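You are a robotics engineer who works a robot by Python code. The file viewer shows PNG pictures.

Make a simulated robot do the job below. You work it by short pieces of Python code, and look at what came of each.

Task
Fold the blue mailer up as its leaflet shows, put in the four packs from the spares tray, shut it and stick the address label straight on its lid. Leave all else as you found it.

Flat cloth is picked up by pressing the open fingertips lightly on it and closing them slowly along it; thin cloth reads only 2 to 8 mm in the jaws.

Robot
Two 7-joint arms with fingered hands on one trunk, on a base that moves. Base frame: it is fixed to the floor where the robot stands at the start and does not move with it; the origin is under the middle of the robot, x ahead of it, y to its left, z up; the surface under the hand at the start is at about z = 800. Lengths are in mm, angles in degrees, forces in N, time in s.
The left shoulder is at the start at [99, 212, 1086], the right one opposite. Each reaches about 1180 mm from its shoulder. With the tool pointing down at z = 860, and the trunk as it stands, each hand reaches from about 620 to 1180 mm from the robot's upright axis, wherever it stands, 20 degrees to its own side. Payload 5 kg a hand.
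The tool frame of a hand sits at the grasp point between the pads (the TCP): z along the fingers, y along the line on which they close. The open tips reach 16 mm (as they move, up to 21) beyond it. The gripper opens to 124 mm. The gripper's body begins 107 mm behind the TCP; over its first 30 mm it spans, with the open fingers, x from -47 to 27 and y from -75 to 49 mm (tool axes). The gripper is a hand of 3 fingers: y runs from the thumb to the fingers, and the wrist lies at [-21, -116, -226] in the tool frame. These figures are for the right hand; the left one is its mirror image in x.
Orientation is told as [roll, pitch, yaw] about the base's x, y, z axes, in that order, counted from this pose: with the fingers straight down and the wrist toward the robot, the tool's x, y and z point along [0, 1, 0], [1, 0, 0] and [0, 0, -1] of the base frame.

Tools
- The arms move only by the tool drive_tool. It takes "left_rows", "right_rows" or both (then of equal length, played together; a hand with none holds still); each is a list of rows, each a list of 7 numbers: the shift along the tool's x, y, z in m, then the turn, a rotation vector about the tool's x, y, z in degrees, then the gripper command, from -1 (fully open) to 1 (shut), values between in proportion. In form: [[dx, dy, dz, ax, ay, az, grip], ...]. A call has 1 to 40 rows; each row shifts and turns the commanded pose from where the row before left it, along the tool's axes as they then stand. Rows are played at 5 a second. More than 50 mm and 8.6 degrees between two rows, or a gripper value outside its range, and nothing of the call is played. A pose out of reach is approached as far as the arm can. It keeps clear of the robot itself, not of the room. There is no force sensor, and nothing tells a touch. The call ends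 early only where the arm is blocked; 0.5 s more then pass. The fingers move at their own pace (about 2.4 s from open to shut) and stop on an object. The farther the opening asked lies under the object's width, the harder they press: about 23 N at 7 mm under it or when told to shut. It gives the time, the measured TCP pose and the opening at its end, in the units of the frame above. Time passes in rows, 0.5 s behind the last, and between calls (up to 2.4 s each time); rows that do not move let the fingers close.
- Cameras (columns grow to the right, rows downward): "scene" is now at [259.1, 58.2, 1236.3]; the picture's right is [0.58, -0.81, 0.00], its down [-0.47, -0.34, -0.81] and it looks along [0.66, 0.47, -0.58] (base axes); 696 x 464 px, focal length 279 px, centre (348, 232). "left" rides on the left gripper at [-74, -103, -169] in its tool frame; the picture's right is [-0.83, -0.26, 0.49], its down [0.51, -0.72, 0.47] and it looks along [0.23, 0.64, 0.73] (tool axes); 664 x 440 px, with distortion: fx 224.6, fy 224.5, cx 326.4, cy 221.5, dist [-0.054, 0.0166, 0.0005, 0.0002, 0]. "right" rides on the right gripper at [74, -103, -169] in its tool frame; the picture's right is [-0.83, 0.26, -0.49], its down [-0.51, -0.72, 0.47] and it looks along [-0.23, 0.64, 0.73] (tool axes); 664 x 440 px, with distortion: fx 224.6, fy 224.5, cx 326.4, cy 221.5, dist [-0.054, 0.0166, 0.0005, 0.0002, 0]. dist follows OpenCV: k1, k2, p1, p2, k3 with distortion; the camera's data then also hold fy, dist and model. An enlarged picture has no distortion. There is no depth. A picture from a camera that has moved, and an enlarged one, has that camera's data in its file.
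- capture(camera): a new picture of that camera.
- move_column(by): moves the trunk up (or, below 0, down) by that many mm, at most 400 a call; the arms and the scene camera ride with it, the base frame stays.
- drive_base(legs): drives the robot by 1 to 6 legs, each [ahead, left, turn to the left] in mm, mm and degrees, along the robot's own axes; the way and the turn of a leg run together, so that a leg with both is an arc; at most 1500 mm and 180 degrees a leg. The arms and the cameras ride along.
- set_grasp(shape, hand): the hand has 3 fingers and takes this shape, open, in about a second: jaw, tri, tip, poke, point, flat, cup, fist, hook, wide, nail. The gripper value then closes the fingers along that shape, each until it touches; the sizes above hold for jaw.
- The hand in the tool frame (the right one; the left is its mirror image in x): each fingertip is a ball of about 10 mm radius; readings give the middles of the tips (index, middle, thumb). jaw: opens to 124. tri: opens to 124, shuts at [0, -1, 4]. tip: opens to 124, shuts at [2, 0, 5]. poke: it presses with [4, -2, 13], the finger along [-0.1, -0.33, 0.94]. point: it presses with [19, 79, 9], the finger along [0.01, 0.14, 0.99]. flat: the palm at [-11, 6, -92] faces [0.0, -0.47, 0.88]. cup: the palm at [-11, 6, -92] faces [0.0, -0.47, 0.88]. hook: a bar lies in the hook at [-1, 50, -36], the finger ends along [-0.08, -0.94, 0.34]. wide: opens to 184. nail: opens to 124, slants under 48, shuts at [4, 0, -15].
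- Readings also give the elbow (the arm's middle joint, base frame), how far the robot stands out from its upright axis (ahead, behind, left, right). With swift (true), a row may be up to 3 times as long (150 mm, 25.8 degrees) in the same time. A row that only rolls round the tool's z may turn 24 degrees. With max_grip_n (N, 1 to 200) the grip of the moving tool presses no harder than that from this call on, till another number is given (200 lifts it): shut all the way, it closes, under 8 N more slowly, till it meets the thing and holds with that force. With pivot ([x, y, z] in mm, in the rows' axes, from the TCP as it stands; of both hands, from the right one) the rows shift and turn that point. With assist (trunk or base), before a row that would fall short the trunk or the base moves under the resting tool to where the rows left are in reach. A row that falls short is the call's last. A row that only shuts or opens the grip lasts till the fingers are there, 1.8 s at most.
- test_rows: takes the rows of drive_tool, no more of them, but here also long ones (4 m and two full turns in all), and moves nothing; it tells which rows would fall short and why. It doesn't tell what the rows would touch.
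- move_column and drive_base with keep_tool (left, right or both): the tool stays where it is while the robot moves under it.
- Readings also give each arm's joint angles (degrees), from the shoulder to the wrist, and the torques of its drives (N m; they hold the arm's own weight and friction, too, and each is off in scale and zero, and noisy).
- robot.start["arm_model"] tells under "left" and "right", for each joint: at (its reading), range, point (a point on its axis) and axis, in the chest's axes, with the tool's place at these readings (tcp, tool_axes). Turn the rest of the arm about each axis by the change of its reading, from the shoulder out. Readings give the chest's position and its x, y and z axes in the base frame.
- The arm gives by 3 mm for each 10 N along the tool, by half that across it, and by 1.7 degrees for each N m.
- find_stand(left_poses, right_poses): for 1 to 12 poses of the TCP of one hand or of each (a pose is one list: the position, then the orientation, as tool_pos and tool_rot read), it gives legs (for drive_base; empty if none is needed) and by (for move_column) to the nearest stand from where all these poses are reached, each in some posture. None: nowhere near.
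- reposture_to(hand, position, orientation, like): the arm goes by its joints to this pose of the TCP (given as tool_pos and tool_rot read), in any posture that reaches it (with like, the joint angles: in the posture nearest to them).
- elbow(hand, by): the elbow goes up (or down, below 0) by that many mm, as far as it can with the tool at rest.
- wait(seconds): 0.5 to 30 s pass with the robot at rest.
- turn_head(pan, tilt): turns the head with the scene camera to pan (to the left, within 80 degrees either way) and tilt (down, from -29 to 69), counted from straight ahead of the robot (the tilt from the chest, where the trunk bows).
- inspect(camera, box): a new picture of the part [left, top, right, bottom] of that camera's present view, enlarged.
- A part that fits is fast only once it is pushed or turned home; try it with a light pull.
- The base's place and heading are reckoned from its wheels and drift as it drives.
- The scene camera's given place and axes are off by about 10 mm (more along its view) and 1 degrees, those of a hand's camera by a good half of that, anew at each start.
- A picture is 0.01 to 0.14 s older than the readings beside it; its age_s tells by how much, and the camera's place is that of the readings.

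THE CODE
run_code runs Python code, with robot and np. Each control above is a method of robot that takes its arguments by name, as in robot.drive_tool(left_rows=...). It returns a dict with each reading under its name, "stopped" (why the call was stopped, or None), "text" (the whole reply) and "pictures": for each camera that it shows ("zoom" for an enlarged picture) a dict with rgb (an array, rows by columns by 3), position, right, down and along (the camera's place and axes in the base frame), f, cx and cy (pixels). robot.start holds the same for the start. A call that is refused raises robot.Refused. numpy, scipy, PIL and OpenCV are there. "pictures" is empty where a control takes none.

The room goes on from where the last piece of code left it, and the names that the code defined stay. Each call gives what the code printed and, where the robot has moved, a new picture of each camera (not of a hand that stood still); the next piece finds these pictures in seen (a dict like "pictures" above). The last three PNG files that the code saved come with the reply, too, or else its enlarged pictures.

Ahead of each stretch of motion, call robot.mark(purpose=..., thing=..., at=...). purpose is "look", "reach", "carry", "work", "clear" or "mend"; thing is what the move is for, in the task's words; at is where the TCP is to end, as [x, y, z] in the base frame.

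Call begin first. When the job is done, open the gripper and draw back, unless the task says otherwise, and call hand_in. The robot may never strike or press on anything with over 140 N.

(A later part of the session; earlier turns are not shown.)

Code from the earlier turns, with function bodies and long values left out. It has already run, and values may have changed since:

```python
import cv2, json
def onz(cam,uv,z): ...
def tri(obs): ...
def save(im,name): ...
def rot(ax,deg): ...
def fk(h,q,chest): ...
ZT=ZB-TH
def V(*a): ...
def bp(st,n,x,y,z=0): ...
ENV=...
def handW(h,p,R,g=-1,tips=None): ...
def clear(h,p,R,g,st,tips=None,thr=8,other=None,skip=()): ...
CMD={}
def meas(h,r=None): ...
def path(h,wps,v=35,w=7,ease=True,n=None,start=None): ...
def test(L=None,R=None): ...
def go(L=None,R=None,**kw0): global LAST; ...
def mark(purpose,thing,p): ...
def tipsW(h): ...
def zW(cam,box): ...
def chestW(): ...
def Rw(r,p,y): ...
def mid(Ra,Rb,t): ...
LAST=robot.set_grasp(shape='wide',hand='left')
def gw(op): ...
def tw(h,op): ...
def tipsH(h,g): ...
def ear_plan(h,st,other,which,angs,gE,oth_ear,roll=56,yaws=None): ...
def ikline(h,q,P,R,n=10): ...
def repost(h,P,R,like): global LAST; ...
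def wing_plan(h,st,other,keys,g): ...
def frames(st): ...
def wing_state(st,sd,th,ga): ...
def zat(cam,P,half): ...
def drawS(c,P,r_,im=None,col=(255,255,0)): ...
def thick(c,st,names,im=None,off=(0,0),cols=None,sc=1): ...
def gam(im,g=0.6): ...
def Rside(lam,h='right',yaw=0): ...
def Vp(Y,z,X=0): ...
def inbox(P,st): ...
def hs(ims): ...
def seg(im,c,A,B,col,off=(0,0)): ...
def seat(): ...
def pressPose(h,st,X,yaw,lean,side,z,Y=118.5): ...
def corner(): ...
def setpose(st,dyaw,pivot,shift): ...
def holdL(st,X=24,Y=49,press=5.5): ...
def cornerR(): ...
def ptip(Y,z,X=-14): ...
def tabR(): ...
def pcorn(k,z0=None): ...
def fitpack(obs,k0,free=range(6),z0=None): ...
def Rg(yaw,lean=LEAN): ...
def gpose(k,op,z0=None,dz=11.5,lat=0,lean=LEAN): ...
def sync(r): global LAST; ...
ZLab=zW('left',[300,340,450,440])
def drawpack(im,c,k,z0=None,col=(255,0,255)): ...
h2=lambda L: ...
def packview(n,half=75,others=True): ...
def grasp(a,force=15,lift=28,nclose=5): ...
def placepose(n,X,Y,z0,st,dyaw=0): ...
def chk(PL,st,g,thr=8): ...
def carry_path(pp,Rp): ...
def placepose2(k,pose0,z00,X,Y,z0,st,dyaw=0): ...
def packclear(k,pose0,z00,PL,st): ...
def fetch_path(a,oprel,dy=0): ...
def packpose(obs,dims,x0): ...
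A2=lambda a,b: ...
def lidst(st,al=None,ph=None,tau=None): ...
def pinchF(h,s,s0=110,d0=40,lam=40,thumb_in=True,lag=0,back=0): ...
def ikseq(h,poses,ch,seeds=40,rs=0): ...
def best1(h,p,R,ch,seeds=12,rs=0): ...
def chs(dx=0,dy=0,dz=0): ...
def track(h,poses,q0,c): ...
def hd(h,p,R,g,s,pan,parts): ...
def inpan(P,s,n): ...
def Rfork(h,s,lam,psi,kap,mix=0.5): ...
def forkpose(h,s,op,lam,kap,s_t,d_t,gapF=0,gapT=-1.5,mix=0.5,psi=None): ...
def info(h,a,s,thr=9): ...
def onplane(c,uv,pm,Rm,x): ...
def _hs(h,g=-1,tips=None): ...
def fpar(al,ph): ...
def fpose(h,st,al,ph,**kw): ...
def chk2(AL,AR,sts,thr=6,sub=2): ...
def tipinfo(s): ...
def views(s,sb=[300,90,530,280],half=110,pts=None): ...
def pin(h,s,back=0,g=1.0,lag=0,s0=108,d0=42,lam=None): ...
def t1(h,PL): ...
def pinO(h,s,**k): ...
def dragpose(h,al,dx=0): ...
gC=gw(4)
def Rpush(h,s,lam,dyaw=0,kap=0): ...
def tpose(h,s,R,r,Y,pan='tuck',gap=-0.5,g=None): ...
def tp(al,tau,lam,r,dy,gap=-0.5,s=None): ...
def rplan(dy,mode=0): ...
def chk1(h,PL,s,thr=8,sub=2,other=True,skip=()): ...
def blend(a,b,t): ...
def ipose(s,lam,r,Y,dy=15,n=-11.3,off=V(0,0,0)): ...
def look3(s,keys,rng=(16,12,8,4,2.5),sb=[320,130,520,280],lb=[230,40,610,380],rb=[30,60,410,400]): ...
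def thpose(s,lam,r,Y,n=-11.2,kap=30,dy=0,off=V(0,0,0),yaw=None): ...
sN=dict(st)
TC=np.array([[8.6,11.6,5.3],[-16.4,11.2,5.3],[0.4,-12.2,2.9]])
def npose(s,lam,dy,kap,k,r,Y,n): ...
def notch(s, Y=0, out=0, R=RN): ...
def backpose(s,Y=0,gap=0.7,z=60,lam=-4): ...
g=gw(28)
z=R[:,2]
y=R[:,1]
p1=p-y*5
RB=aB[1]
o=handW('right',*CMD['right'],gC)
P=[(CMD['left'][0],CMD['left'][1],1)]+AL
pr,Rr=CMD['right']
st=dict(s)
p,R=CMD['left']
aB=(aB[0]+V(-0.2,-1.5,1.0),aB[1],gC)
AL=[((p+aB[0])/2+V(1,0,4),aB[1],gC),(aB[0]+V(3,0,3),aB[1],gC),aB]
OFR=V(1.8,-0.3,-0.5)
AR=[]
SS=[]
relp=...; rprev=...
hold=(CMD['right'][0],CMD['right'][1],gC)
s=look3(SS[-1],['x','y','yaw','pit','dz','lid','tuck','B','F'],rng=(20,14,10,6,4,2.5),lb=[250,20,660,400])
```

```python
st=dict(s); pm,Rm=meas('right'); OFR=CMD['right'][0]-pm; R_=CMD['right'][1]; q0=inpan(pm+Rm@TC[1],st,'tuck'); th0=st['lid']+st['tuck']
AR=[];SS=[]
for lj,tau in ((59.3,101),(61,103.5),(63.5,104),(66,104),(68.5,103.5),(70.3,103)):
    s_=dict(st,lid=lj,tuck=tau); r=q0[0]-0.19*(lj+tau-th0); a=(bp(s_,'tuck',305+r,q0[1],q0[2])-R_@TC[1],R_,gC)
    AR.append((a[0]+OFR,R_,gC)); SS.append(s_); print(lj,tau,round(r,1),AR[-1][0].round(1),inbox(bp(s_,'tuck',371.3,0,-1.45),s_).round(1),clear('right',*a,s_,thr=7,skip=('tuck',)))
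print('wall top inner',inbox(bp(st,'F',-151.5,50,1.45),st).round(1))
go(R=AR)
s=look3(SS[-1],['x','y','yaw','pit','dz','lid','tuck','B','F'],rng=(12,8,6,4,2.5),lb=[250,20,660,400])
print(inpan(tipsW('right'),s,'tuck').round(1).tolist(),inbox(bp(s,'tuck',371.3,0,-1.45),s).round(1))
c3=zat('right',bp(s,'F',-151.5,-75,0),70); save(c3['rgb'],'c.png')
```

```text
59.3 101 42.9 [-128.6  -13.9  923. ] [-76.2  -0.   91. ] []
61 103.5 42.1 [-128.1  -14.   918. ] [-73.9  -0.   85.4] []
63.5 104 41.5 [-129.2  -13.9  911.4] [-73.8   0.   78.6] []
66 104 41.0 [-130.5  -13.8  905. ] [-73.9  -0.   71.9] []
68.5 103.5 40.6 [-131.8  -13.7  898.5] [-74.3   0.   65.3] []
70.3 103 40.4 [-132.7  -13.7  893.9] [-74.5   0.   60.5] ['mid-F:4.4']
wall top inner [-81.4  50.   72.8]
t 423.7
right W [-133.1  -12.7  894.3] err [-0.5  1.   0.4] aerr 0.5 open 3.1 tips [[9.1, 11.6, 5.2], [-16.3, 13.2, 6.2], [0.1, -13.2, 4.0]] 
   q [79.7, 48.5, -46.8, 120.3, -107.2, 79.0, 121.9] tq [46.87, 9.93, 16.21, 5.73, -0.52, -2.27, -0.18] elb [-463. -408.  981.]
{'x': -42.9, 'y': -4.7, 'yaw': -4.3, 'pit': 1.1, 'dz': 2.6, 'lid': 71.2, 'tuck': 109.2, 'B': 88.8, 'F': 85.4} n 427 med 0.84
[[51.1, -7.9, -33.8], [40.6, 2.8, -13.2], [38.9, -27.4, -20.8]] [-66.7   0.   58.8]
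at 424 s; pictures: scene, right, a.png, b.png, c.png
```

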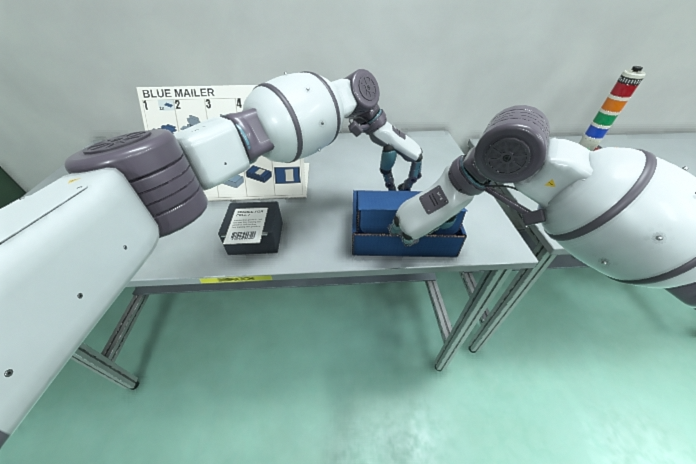

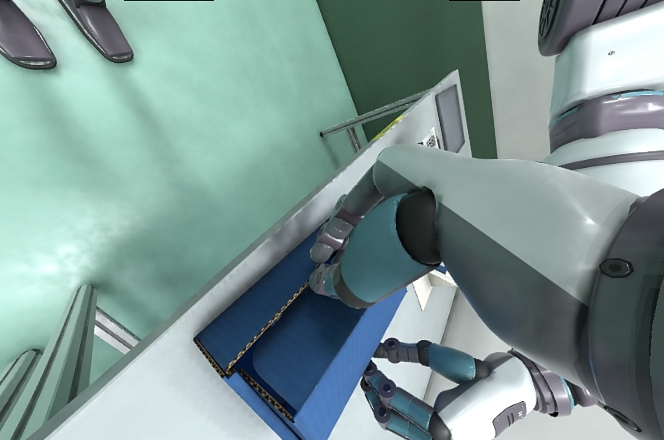

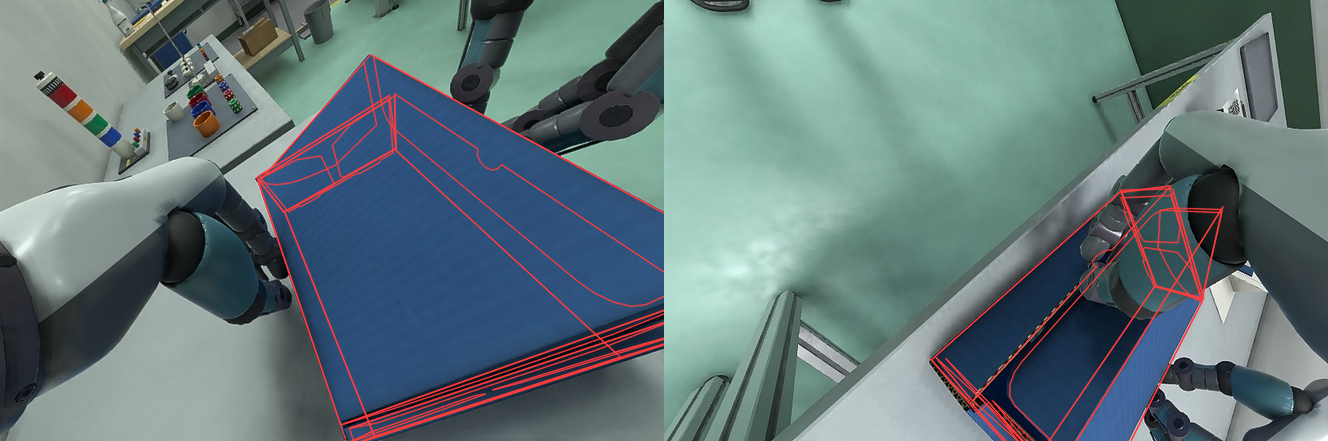

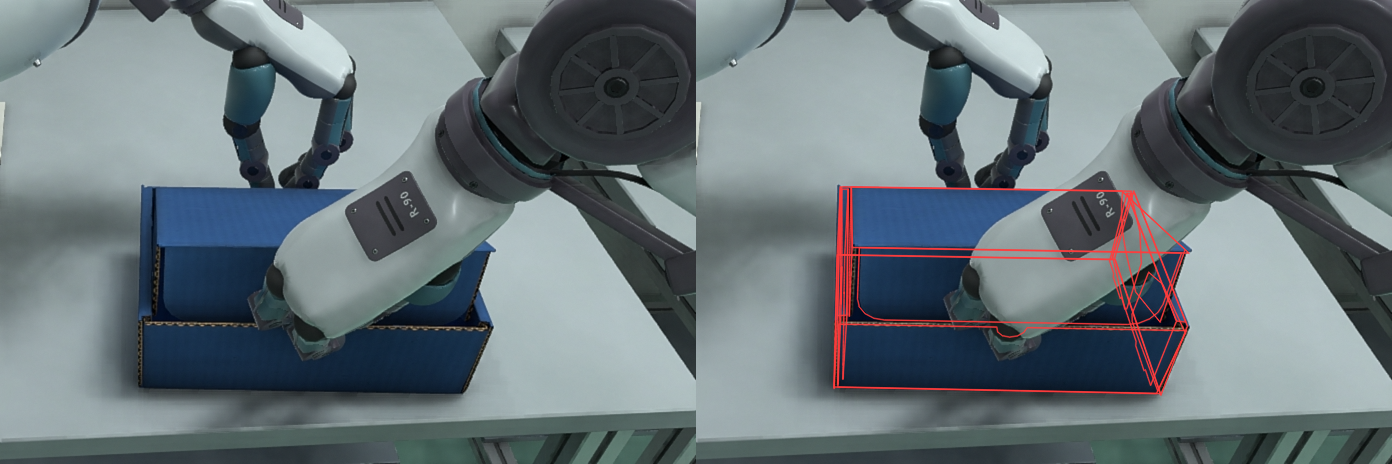

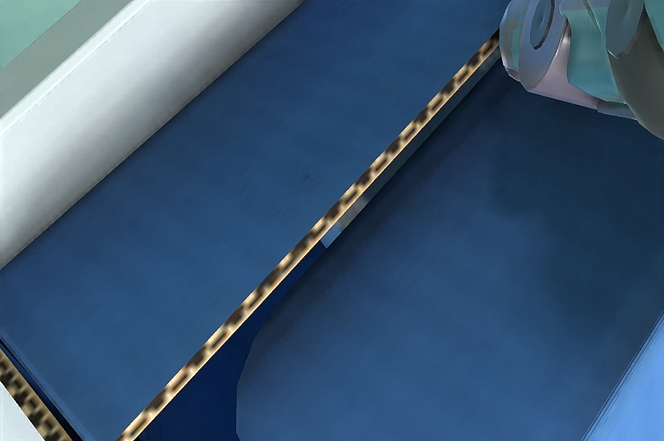

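```python
st=dict(s); sQ=dict(st,x=-38.5,y=-5,yaw=-4.0,pit=0,dz=0,lid=71.5,tuck=96,F=87.5)
RP=Rpush('left',sQ,4,0,0); TL=TC*[-1,1,1]
def lp(al,n=-11.0,s_=118,Y=42):
    ss=lidst(sQ,al); return (bp(ss,'lid',151.2+s_,Y,n)-RP@TL[0],RP,gC)
p,R=CMD['left']; pr,Rr=CMD['right']
AL=[(p,R,gC)]+path('left',[(p+V(6,1,10),R,gC),(p+V(2,8,48),R,gC),(V(-35,35,950),RP,gC),(lp(70.3,n=-20)[0],RP,gC),lp(70.3,n=-13)],v=26,w=7)
n1=len(AL); AL+=[lp(a) for a in (72,75.5,80,84.5,88.5,91,92.8)]+[lp(92.8,n=-10.2)]
SS=[sQ]*n1+[lidst(sQ,a,None,t) for a,t in ((72,96),(75.5,95),(80,92),(84.5,89),(88.5,87),(91,86),(91.7,85),(91.7,85))]
RW_=Rpush('right',sQ,18,15,0); pW=V(-105,-140,965)
AR=[(pr+V(-2.5,0,0),Rr,gC)]+[(pr+V(-5,0,0),Rr,gC)]*n1
AR+=path('right',[(pr+V(-22,-1,6),Rr,gC),(pr+V(-30,-40,40),mid(Rr,RW_,0.4),gC),(pW,RW_,gC)],n=len(AL)-len(AR),start=AR[-1],ease=False)
print(len(AL),len(AR),AL[-1][0])
for i,(a,b,s_) in enumerate(zip(AL,AR,SS)):
    print(i,a[0].round(),clear('left',*a,s_,thr=4,other=handW('right',*b)),[c for c in clear('left',*a,s_,thr=30,other=handW('right',*b)) if 'other' in c],clear('right',*b,s_,thr=4))
test(L=AL,R=AR)
```

```text
18 18 [-64.62  50.56 886.51]
0 [ 56.  -6. 868.] ['idx-B:-6.1', 'idx-lid:-6.1'] [] ['midtip-tuck:-1.4']
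1 [ 62.  -6. 878.] ['idx-B:-0.3', 'idx-lid:-0.3'] [] ['midtip-tuck:1.0']
2 [ 61.  -3. 899.] [] [] ['midtip-tuck:1.0']
3 [ 55.   4. 921.] [] [] ['midtip-tuck:1.0']
4 [ 35.  11. 934.] [] [] ['midtip-tuck:1.0']
5 [ 12.  17. 942.] [] [] ['midtip-tuck:1.0']
6 [-11.  24. 947.] [] [] ['midtip-tuck:1.0']
7 [-34.  34. 950.] [] [] ['midtip-tuck:1.0']
8 [-48.  48. 944.] [] [] ['midtip-tuck:1.0']
9 [-53.  50. 934.] ['idxtip-lid:2.6'] [] ['midtip-tuck:1.0']
10 [-55.  50. 929.] ['idxtip-lid:0.6'] [] ['midtip-tuck:1.6']
11 [-58.  50. 922.] ['idxtip-lid:0.7'] [] []
12 [-61.  50. 913.] ['idxtip-lid:0.7'] [] []
13 [-63.  50. 904.] ['idxtip-lid:0.8'] [] []
14 [-64.  51. 896.] ['idxtip-lid:0.8'] [] []
15 [-64.  51. 891.] ['idxtip-lid:0.8'] [] []
16 [-65.  51. 887.] ['idxtip-lid:-1.4'] [] []
17 [-65.  51. 887.] ['idxtip-lid:-2.2'] [] []
every row is in reach
left fingertips at the last pose, as now bent (base frame): [[633.0, 183.0, 881.0], [657.0, 186.0, 883.0], [638.0, 209.0, 883.0]]
right fingertips at the last pose, as now bent (base frame): [[632.0, 8.0, 956.0], [654.0, 19.0, 963.0], [649.0, -11.0, 962.0]]
at 424 s; pictures: scene
```

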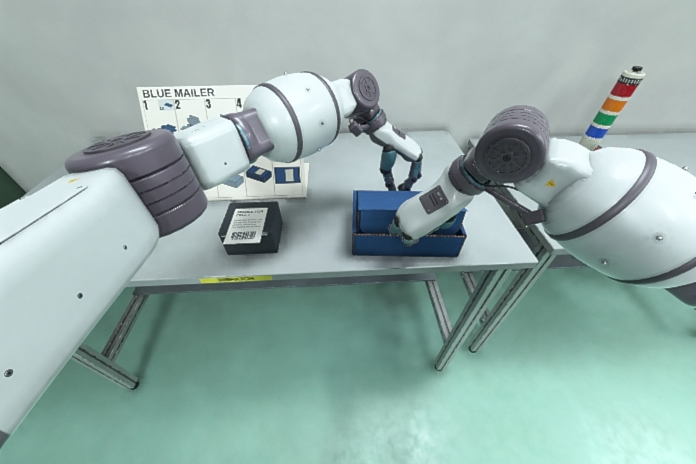

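```python
_lp=lp
def lp(al,n=-11.0,s_=124,Y=36): return _lp(al,n,s_,Y)
AL=[(p,R,gC)]+path('left',[(p+V(6,1,10),R,gC),(p+V(2,8,48),R,gC),(V(-35,30,952),RP,gC),(lp(70.3,n=-20)[0],RP,gC),lp(70.3,n=-13)],v=26,w=7)
n1=len(AL); AL+=[lp(a) for a in (72,75.5,80,84.5,88.5,91,92.8)]+[lp(92.8,n=-10.2)]
AR=[(pr+V(-2.5,0,0),Rr,gC)]+[(pr+V(-5,0,0),Rr,gC)]*n1
AR+=path('right',[(pr+V(-22,-1,6),Rr,gC),(pr+V(-30,-40,40),mid(Rr,RW_,0.4),gC),(pW,RW_,gC)],n=len(AL)-len(AR),start=AR[-1],ease=False)
mark('work','lid of the blue mailer',AL[-1][0])
go(L=AL,R=AR)
s=look3(lidst(sQ,91,None,87),['x','y','yaw','lid','B','F'],rng=(12,8,6,4,2.5),lb=[250,20,660,400])
print(inbox(tipsW('left'),s).round(1).tolist())
```

```text
t 428.0
left W [-73.7  45.1 888.8] err [-2.7  0.1  2.6] aerr 0.5 open 5.5 tips [[-8.0, 12.1, 4.9], [14.2, 12.0, 4.5], [0.1, -13.3, 3.5]] 
   q [111.3, 29.3, -85.1, 93.9, 97.8, -56.6, -33.2] tq [49.82, 2.46, 17.63, 2.59, 0.24, 0.31, 0.14] elb [-266.  551. 1116.]
right W [-105.2 -139.4  964.7] err [-0.2  0.6 -0.3] aerr 0.1 open 3.9 tips [[9.1, 10.8, 4.4], [-16.2, 12.8, 5.0], [0.1, -13.2, 4.0]] 
   q [82.2, 55.2, -36.7, 105.6, -83.2, 85.5, 112.0] tq [47.3, 13.8, 16.1, 6.56, 0.59, -1.68, -0.38] elb [-491. -450. 1028.]
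{'x': -36.4, 'y': -7.6, 'yaw': -3.8, 'lid': 89.7, 'B': 92.3, 'F': 86.5} n 712 med 0.82
[[-48.4, 37.9, 79.7], [-26.2, 38.1, 81.5], [-40.4, 63.4, 81.5]]
at 428 s; pictures: scene, right, left, a.png, b.png
```

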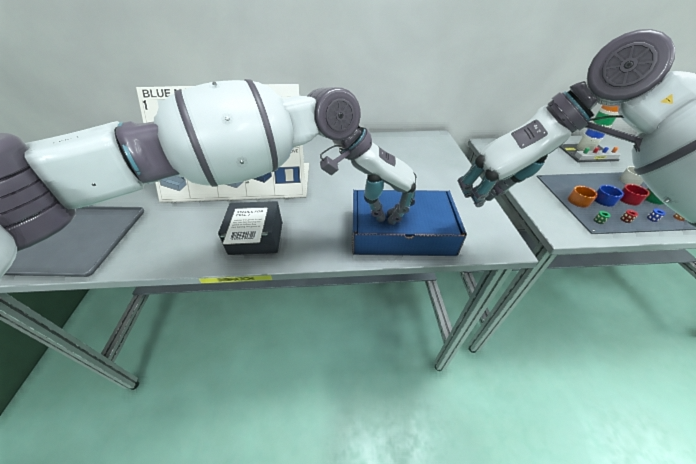

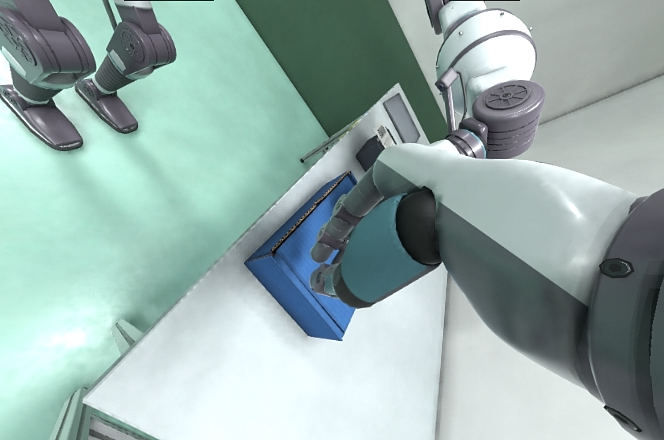

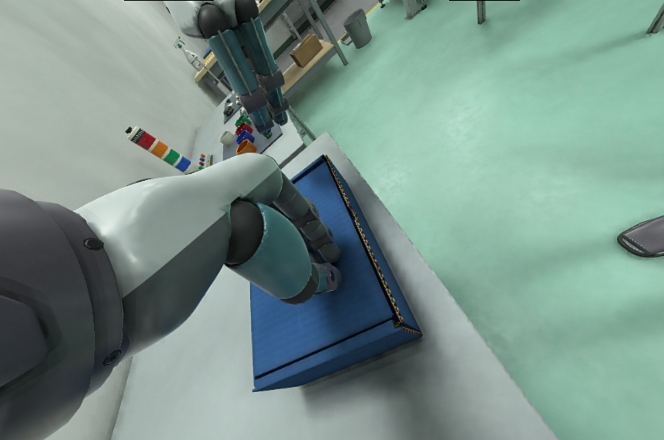

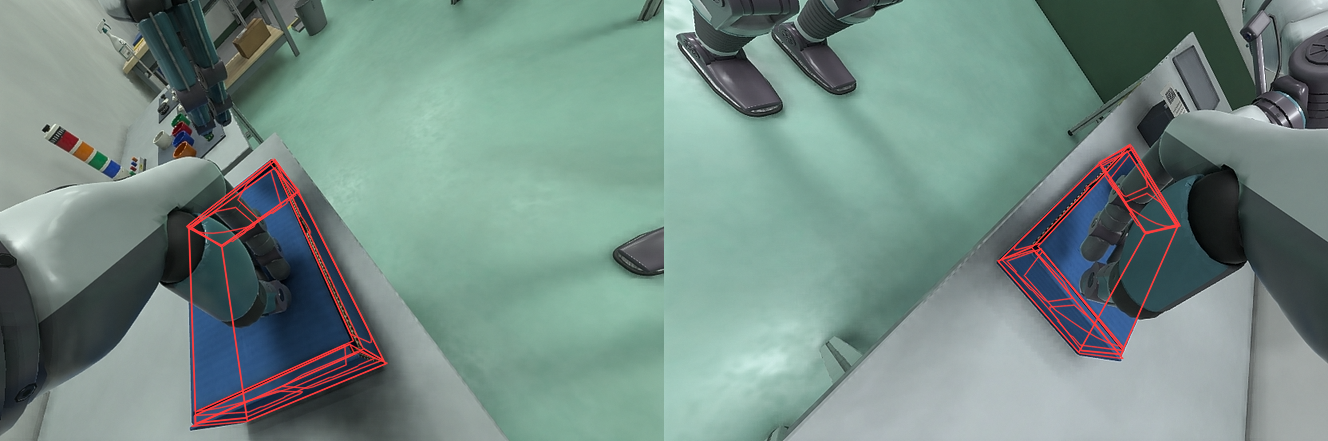

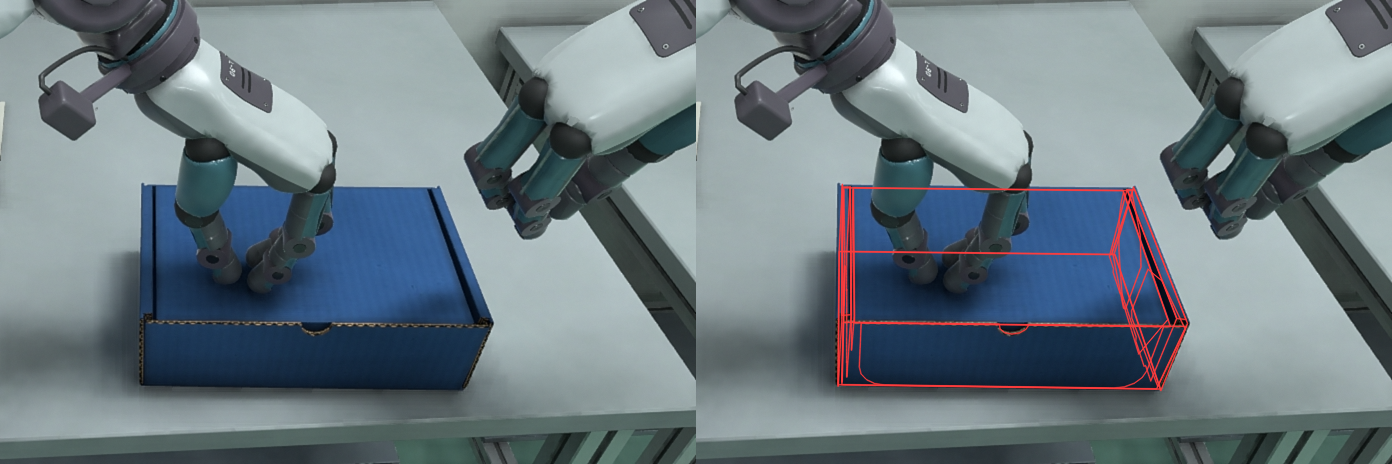

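```python
st=dict(s)
cS=zat('scene',V(-60,357,870),48); save(cv2.resize(cS['rgb'],None,fx=2,fy=2,interpolation=cv2.INTER_CUBIC),'a.png')
im=ZLab['rgb']; save(cv2.resize(im,None,fx=2,fy=2,interpolation=cv2.INTER_CUBIC),'b.png')
cR=zat('right',V(-60,357,870),45); save(cR['rgb'],'c.png')
```

```text
at 428 s; pictures: a.png, b.png, c.png
```

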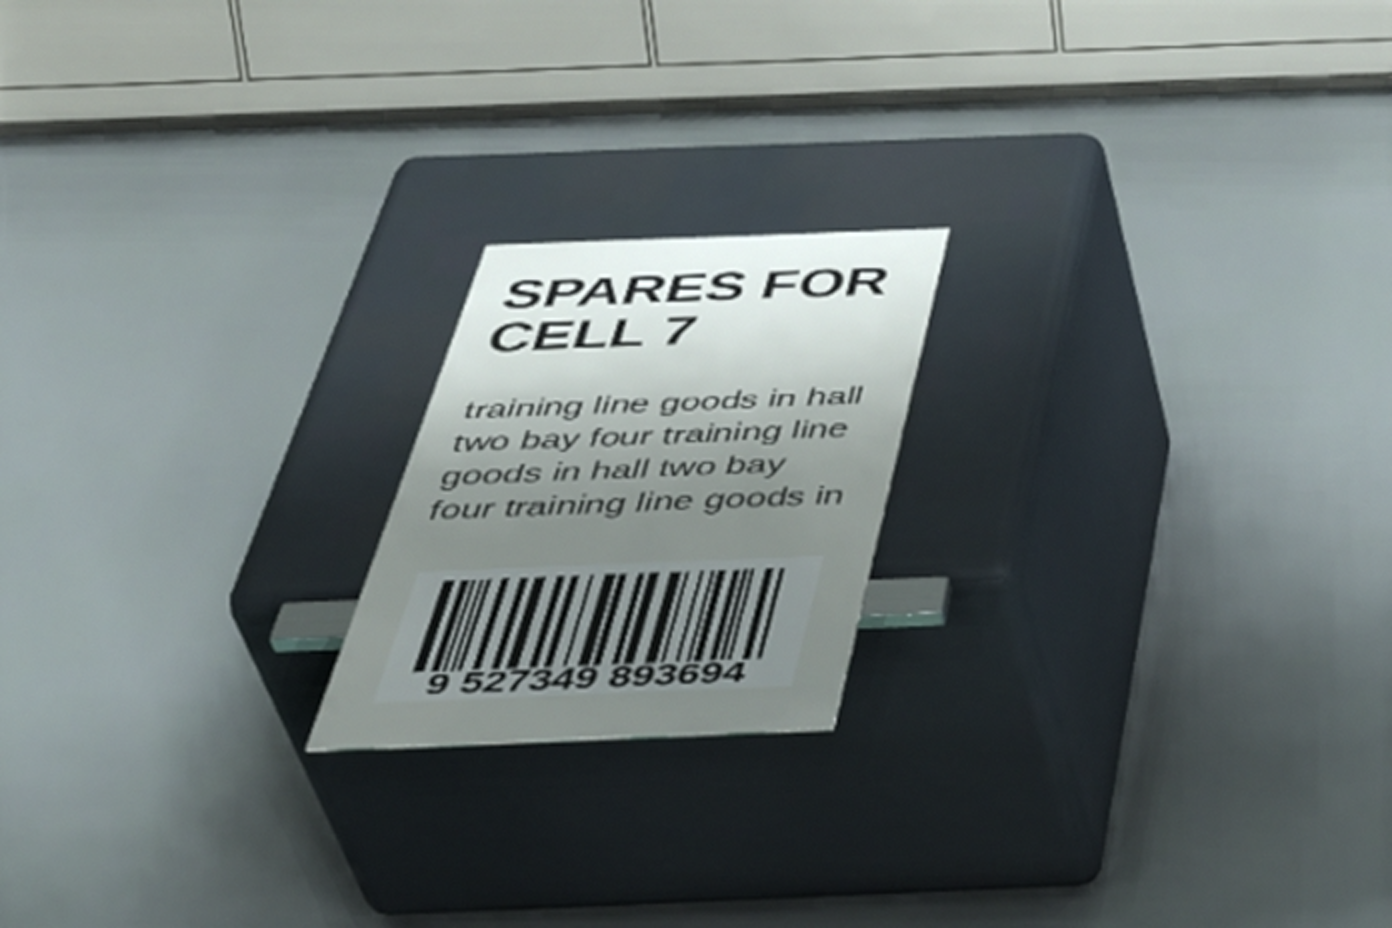

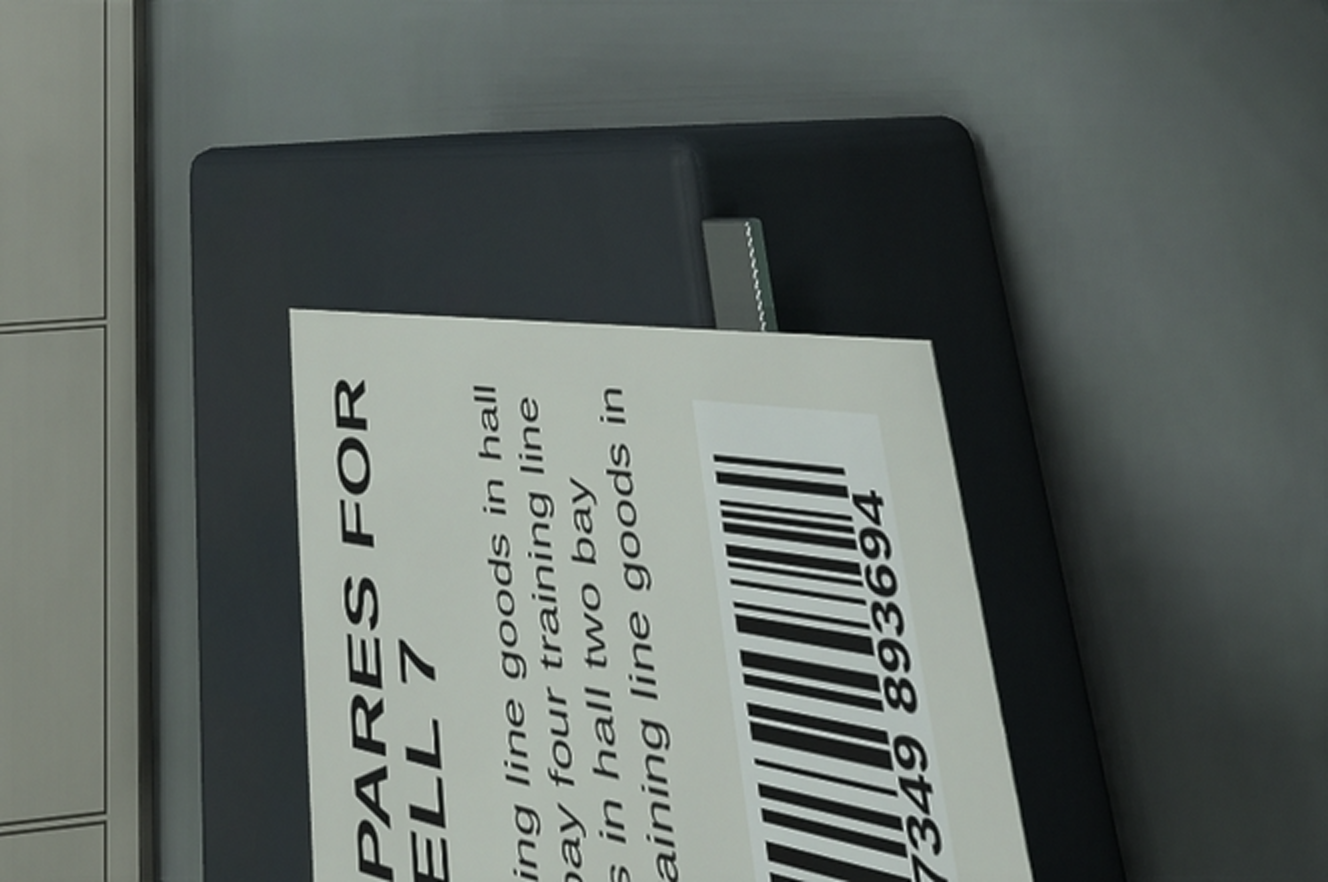

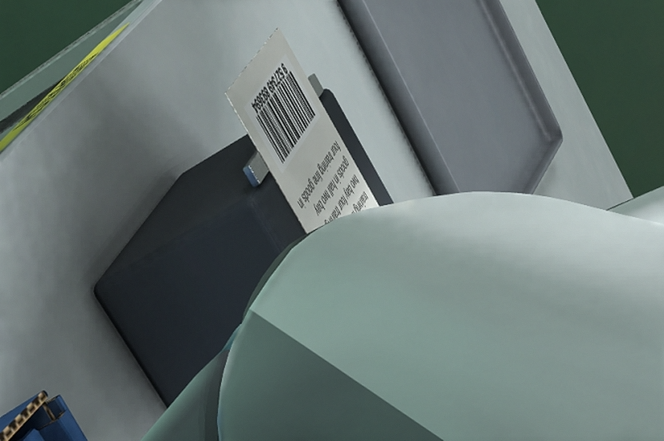

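```python
H=lambda a,b:np.array([a,b])/2
nr=tri([(cS,H(834,730)),(ZLab,H(932,341)),(cR,np.array([226,93.]))]); print(nr)
print(tri([(cS,H(950,227)),(ZLab,H(289,309))])); print(tri([(cS,H(305,751)),(cR,np.array([277,28.]))]))
for z in (879.5,881): print([onz(cS,H(*u_),z).round(1).tolist() for u_ in ((485,245),(950,227),(834,730),(305,751))], onz(cS,H(946,612),z-2).round(1))
```

```text
(array([-126.12,  321.68,  875.18]), [np.float64(1.4626975152944108), np.float64(0.6918237962402506), np.float64(1.2821263130862321)])
(array([-19.67, 320.88, 883.45]), [np.float64(0.19234308018541085), np.float64(0.19234308018562904)])
(array([-126.02,  399.47,  873.63]), [np.float64(1.7637510174037232), np.float64(1.7637510174037052)])
[[-15.4, 398.3, 879.5], [-14.5, 322.5, 879.5], [-128.8, 321.3, 879.5], [-129.2, 397.2, 879.5]] [-103.1  309.6  877.5]
[[-17.2, 397.5, 881.0], [-16.4, 321.9, 881.0], [-130.2, 320.7, 881.0], [-130.7, 396.3, 881.0]] [-104.6  309.   879. ]
at 428 s; pictures: none, as the robot has not moved
```

```python
ENV['disp']=([-103,299,ZT],[13,419,879]); ENV['label']=([-130,320,874],[-13,399,881])
RLb=Rw(0,-90,0); print(RLb.round(2)); gL=gw(36)
pLb=V(-116,359.5,877)-RLb@V(1.75,0,4.5); pH=pLb+V(-42,0,0)
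p,R=CMD['left']
A_=path('left',[(p+V(-3,2,32),R,gC),(V(-140,140,950),mid(R,RLb,0.3),gw(12)),(V(-205,290,915),mid(R,RLb,0.75),gL),(pH+V(-28,-8,3),RLb,gL),(pH,RLb,gL)],v=40,w=8)
print(len(A_)); chk1('left',A_,st,thr=14)
RLay=rot('z',-3.8)@Rw(0,-72,0); pLay=V(-86,-30,910)
fut=[(pLb,RLb,1),(pLb+V(-30,0,40),RLb,1),(V(-150,160,950),mid(RLb,RLay,0.5),1),(pLay+V(0,0,30),RLay,1),(pLay,RLay,1)]
print(t1('left',A_+fut)); Q,E=track('left',[(a[0],a[1]) for a in A_[::3]+fut],LAST['left_joint angles'],chestW()); print(Q.round())
print([fk('left',q,chestW())[2][3].round().tolist() for q in Q])
```

```text
[[ 0.  0.  1.]
 [ 1.  0.  0.]
 [ 0.  1. -0.]]
19
0.5 ['midtip-lid:6.7']
every row is in reach
[[ 112.   29.  -85.   94.   98.  -57.  -33.]
 [ 109.   43.  -80.  114.   81.  -45.  -16.]
 [  86.   56.  -64.  131.   45.  -35.    7.]
 [  39.   53.  -28.  140.   13.  -27.   16.]
 [  11.   30.   -7.  138.    1.   -6.    8.]
 [   6.    8.   -1.  129.    1.   17.    0.]
 [  11.    5.    0.  119.   13.   28.  -10.]
 [  17.    6.   -1.  115.   16.   27.  -13.]
 [  14.    6.   -0.  123.   19.   23.  -16.]
 [  17.   -7.  -19.  127.   58.   12.  -76.]
 [  40.   -4.  -44.  110.   97.   41. -112.]
 [  47.    5.  -53.  107.  100.   53. -104.]]
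[[-267.0, 551.0, 1123.0], [-329.0, 654.0, 1112.0], [-440.0, 733.0, 1030.0], [-617.0, 733.0, 891.0], [-802.0, 606.0, 783.0], [-867.0, 440.0, 741.0], [-828.0, 412.0, 725.0], [-785.0, 420.0, 716.0], [-810.0, 422.0, 722.0], [-791.0, 300.0, 719.0], [-609.0, 306.0, 720.0], [-551.0, 369.0, 732.0]]
at 428 s; pictures: scene
```

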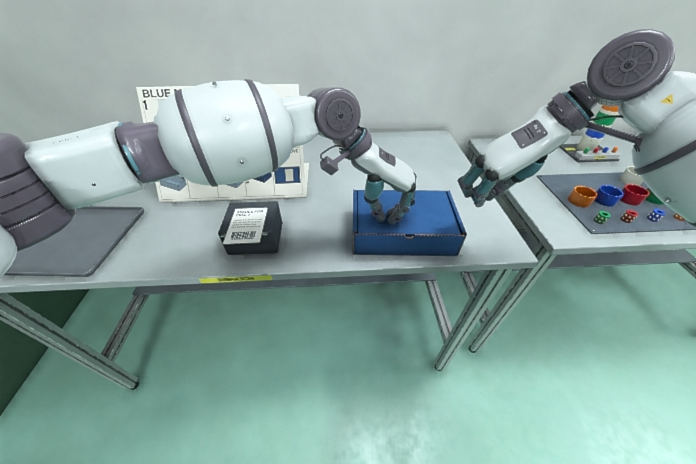

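```python
A_=path('left',[(p+V(-3,2,32),R,gC),(V(-128,140,950),mid(R,RLb,0.3),gw(12)),(V(-178,290,918),mid(R,RLb,0.75),gL),(pH+V(-14,-8,3),RLb,gL),(pH,RLb,gL)],v=38,w=7.6)
chk1('left',A_,st,thr=14); print(t1('left',A_+fut))
mark('reach','address label',pLb)
go(L=A_)
cl=zat('left',V(-115,359,877),90); save(cv2.resize(cl['rgb'],None,fx=2,fy=2,interpolation=cv2.INTER_CUBIC),'a.png')
cS=zat('scene',V(-90,357,870),55); save(cv2.resize(cS['rgb'],None,fx=1.5,fy=1.5,interpolation=cv2.INTER_CUBIC),'c.png')
cb=zW('scene',[335,170,485,270]); save(cb['rgb'],'b.png')
```

```text
0.5 ['midtip-lid:6.5']
every row is in reach
t 432.4
left W [-162.8  359.1  877.4] err [-0.3  1.3  0.4] aerr 0.2 open 34.6 tips [[-8.4, 27.2, 5.4], [16.0, 28.1, 5.0], [0.9, -28.5, 3.0]] 
   q [25.0, 45.0, -35.4, 119.1, -107.2, -60.6, 123.3] tq [15.3, 16.42, 11.71, 14.47, -0.8, -0.43, 0.41] elb [-701.  686.  829.]
at 432 s; pictures: scene, left, a.png, c.png, b.png
```

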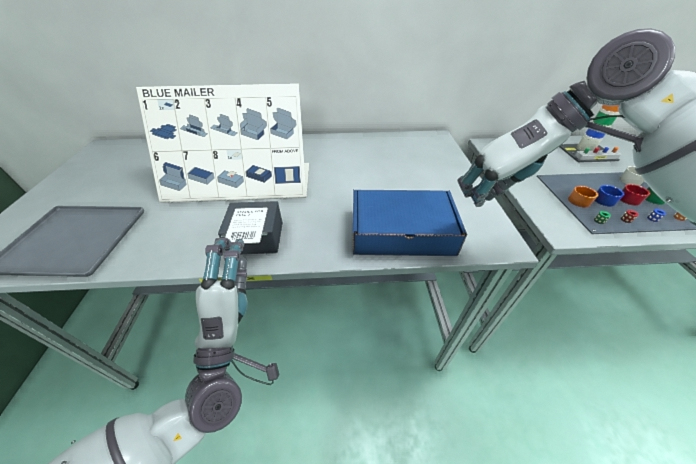

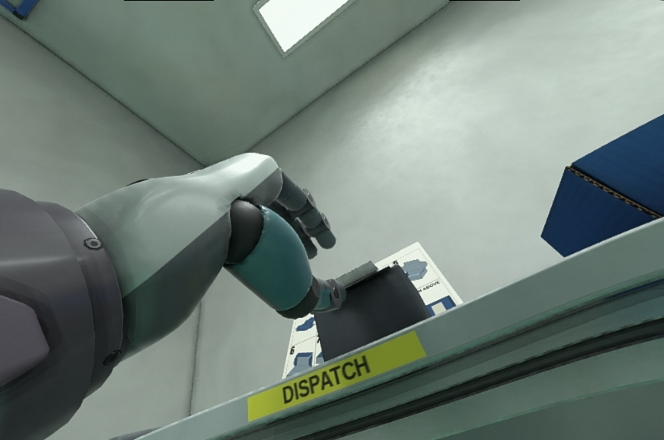

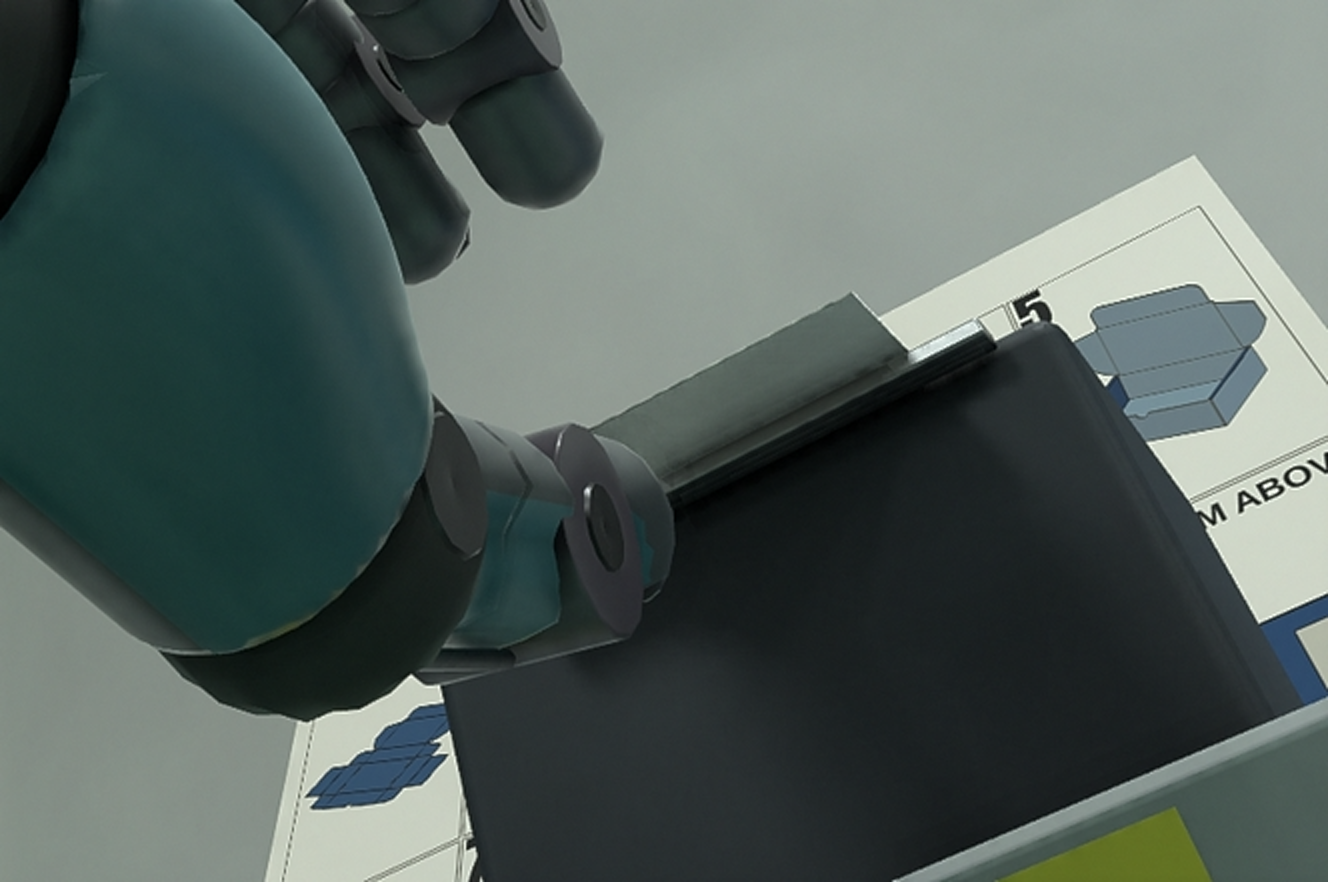

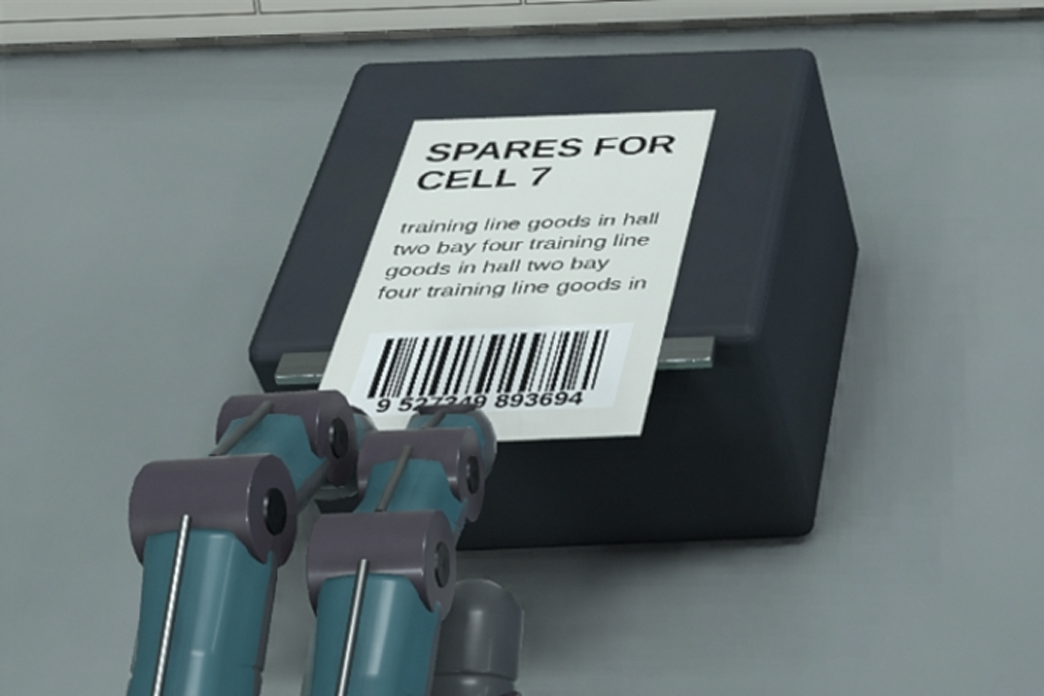

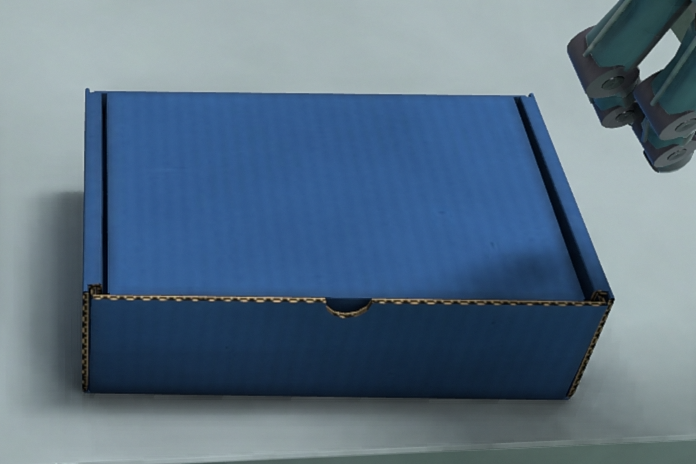

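```python
print('corner',tri([(cl,H(851,293)),(cS,np.array([641,435])/1.5)]))
print('bar',tri([(cl,H(978,321)),(cS,np.array([713,358])/1.5)]))
for z in (875,877,879): print(z,onz(cl,H(851,293),z).round(1),onz(cl,H(600,425),z).round(1),onz(cS,np.array([641,435])/1.5,z).round(1))
im=cS['rgb'].copy(); drawS(cS,tipsW('left'),np.full(3,9.5),im); im2=cl['rgb'].copy(); drawS(cl,tipsW('left'),np.full(3,9.5),im2); save(hs([im,im2]),'a.png')
```

```text
corner (array([-126.34,  321.39,  877.18]), [np.float64(0.3623722037152027), np.float64(0.36237220371525736)])
bar (array([-101.26,  309.56,  875.96]), [np.float64(0.29456854843713715), np.float64(0.2945685484370547)])
875 [-130.4  320.3  875. ] [-130.6  362.8  875. ] [-124.3  322.6  875. ]
877 [-126.5  321.   877. ] [-126.7  364.3  877. ] [-126.2  321.8  877. ]
879 [-122.6  321.7  879. ] [-122.9  365.8  879. ] [-128.1  321.   879. ]
at 432 s; pictures: a.png
```

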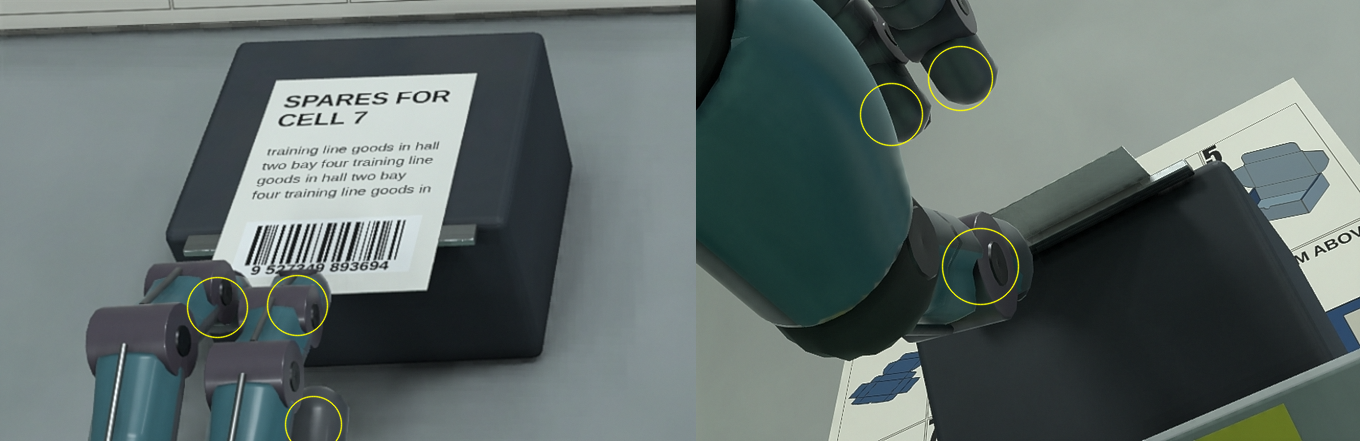

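```python
pLb=V(-114.6,358.6,877.2)-RLb@V(1.75,0,4.5); p,R=CMD['left']
A_=[(p+(pLb-p)*t,RLb,g) for t,g in ((0.2,gL),(0.55,gw(32)),(0.85,gw(26)),(1,gw(22)))]+[(pLb,RLb,gw(22)),(pLb,RLb,1.0),(pLb,RLb,1.0)]
go(L=A_); print(tipsW('left').round(1))
cl=zat('left',V(-115,359,877),80); cS=zat('scene',V(-90,357,870),55); save(hs([cS['rgb'],cl['rgb']]),'a.png')
```

```text
t 435.4
left W [-121.   355.5  879.4] err [-1.9 -1.3  2.2] aerr 0.2 open 0.2 tips [[-7.4, 5.1, 4.7], [14.9, 7.4, 4.4], [0.3, -9.5, 3.8]] 
   q [29.6, 42.7, -35.4, 115.3, -105.9, -57.8, 123.8] tq [18.92, 16.92, 12.09, 13.65, -0.84, -0.5, 0.45] elb [-670.  672.  817.]
[[-116.3  348.1  884.5]
 [-116.6  370.4  886.9]
 [-117.2  355.8  869.9]]
at 435 s; pictures: scene, left, a.png
```

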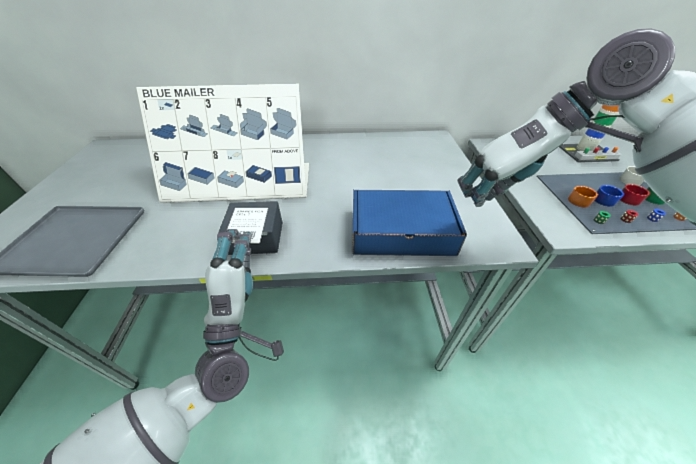

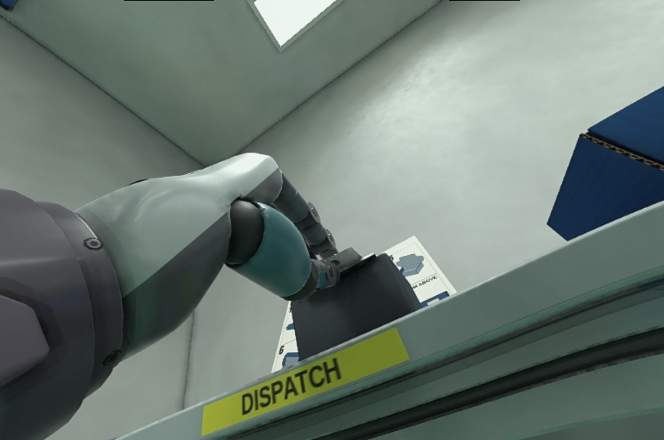

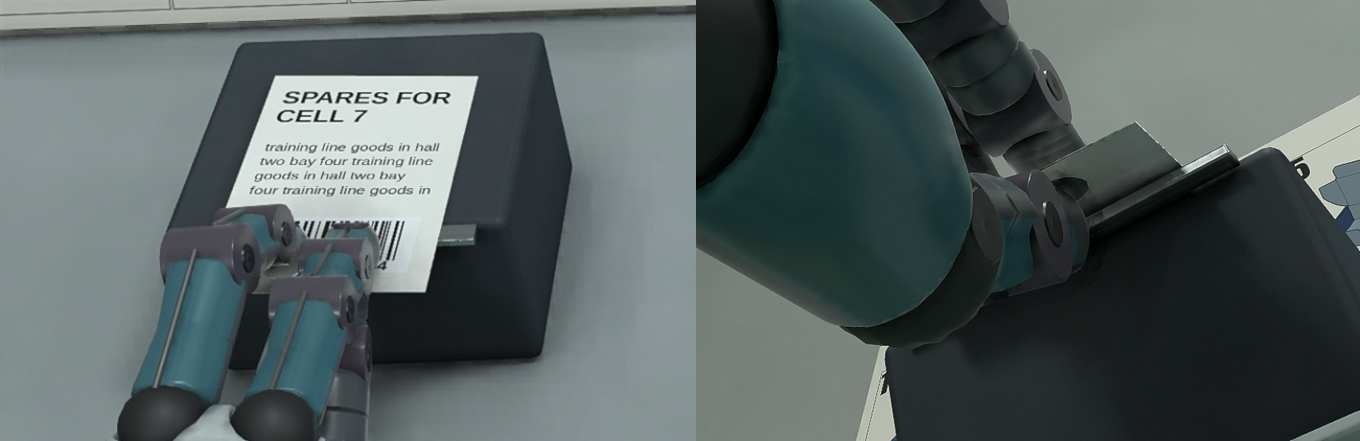

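```python
p,R=CMD['left']
mark('carry','address label',V(-86,-30,910))
A_=[(p+V(-2,0,3),R,1.0),(p+V(-7,0,10),R,1.0),(p+V(-14,-2,22),R,1.0),(p+V(-20,-7,35),R,1.0),(p+V(-23,-13,43),R,1.0)]
go(L=A_); pm,Rm=meas('left')
cl=zat('left',pm+V(45,0,0),90); cS=zat('scene',pm+V(50,0,0),55)
save(cv2.resize(cl['rgb'],None,fx=2,fy=2,interpolation=cv2.INTER_CUBIC),'a.png'); save(cv2.resize(cS['rgb'],None,fx=2,fy=2,interpolation=cv2.INTER_CUBIC),'b.png')
```

```text
t 436.9
left W [-143.7  343.1  920.3] err [-1.6 -0.8  0.1] aerr 0.2 open 0.2 tips [[-5.7, 4.5, 4.7], [14.9, 7.4, 4.4], [1.0, -9.0, 3.3]] 
   q [27.8, 43.5, -34.2, 122.4, -102.3, -56.4, 117.3] tq [18.7, 16.75, 11.63, 14.27, -0.99, -0.42, 0.35] elb [-679.  679.  824.]
at 437 s; pictures: scene, left, a.png, b.png
```

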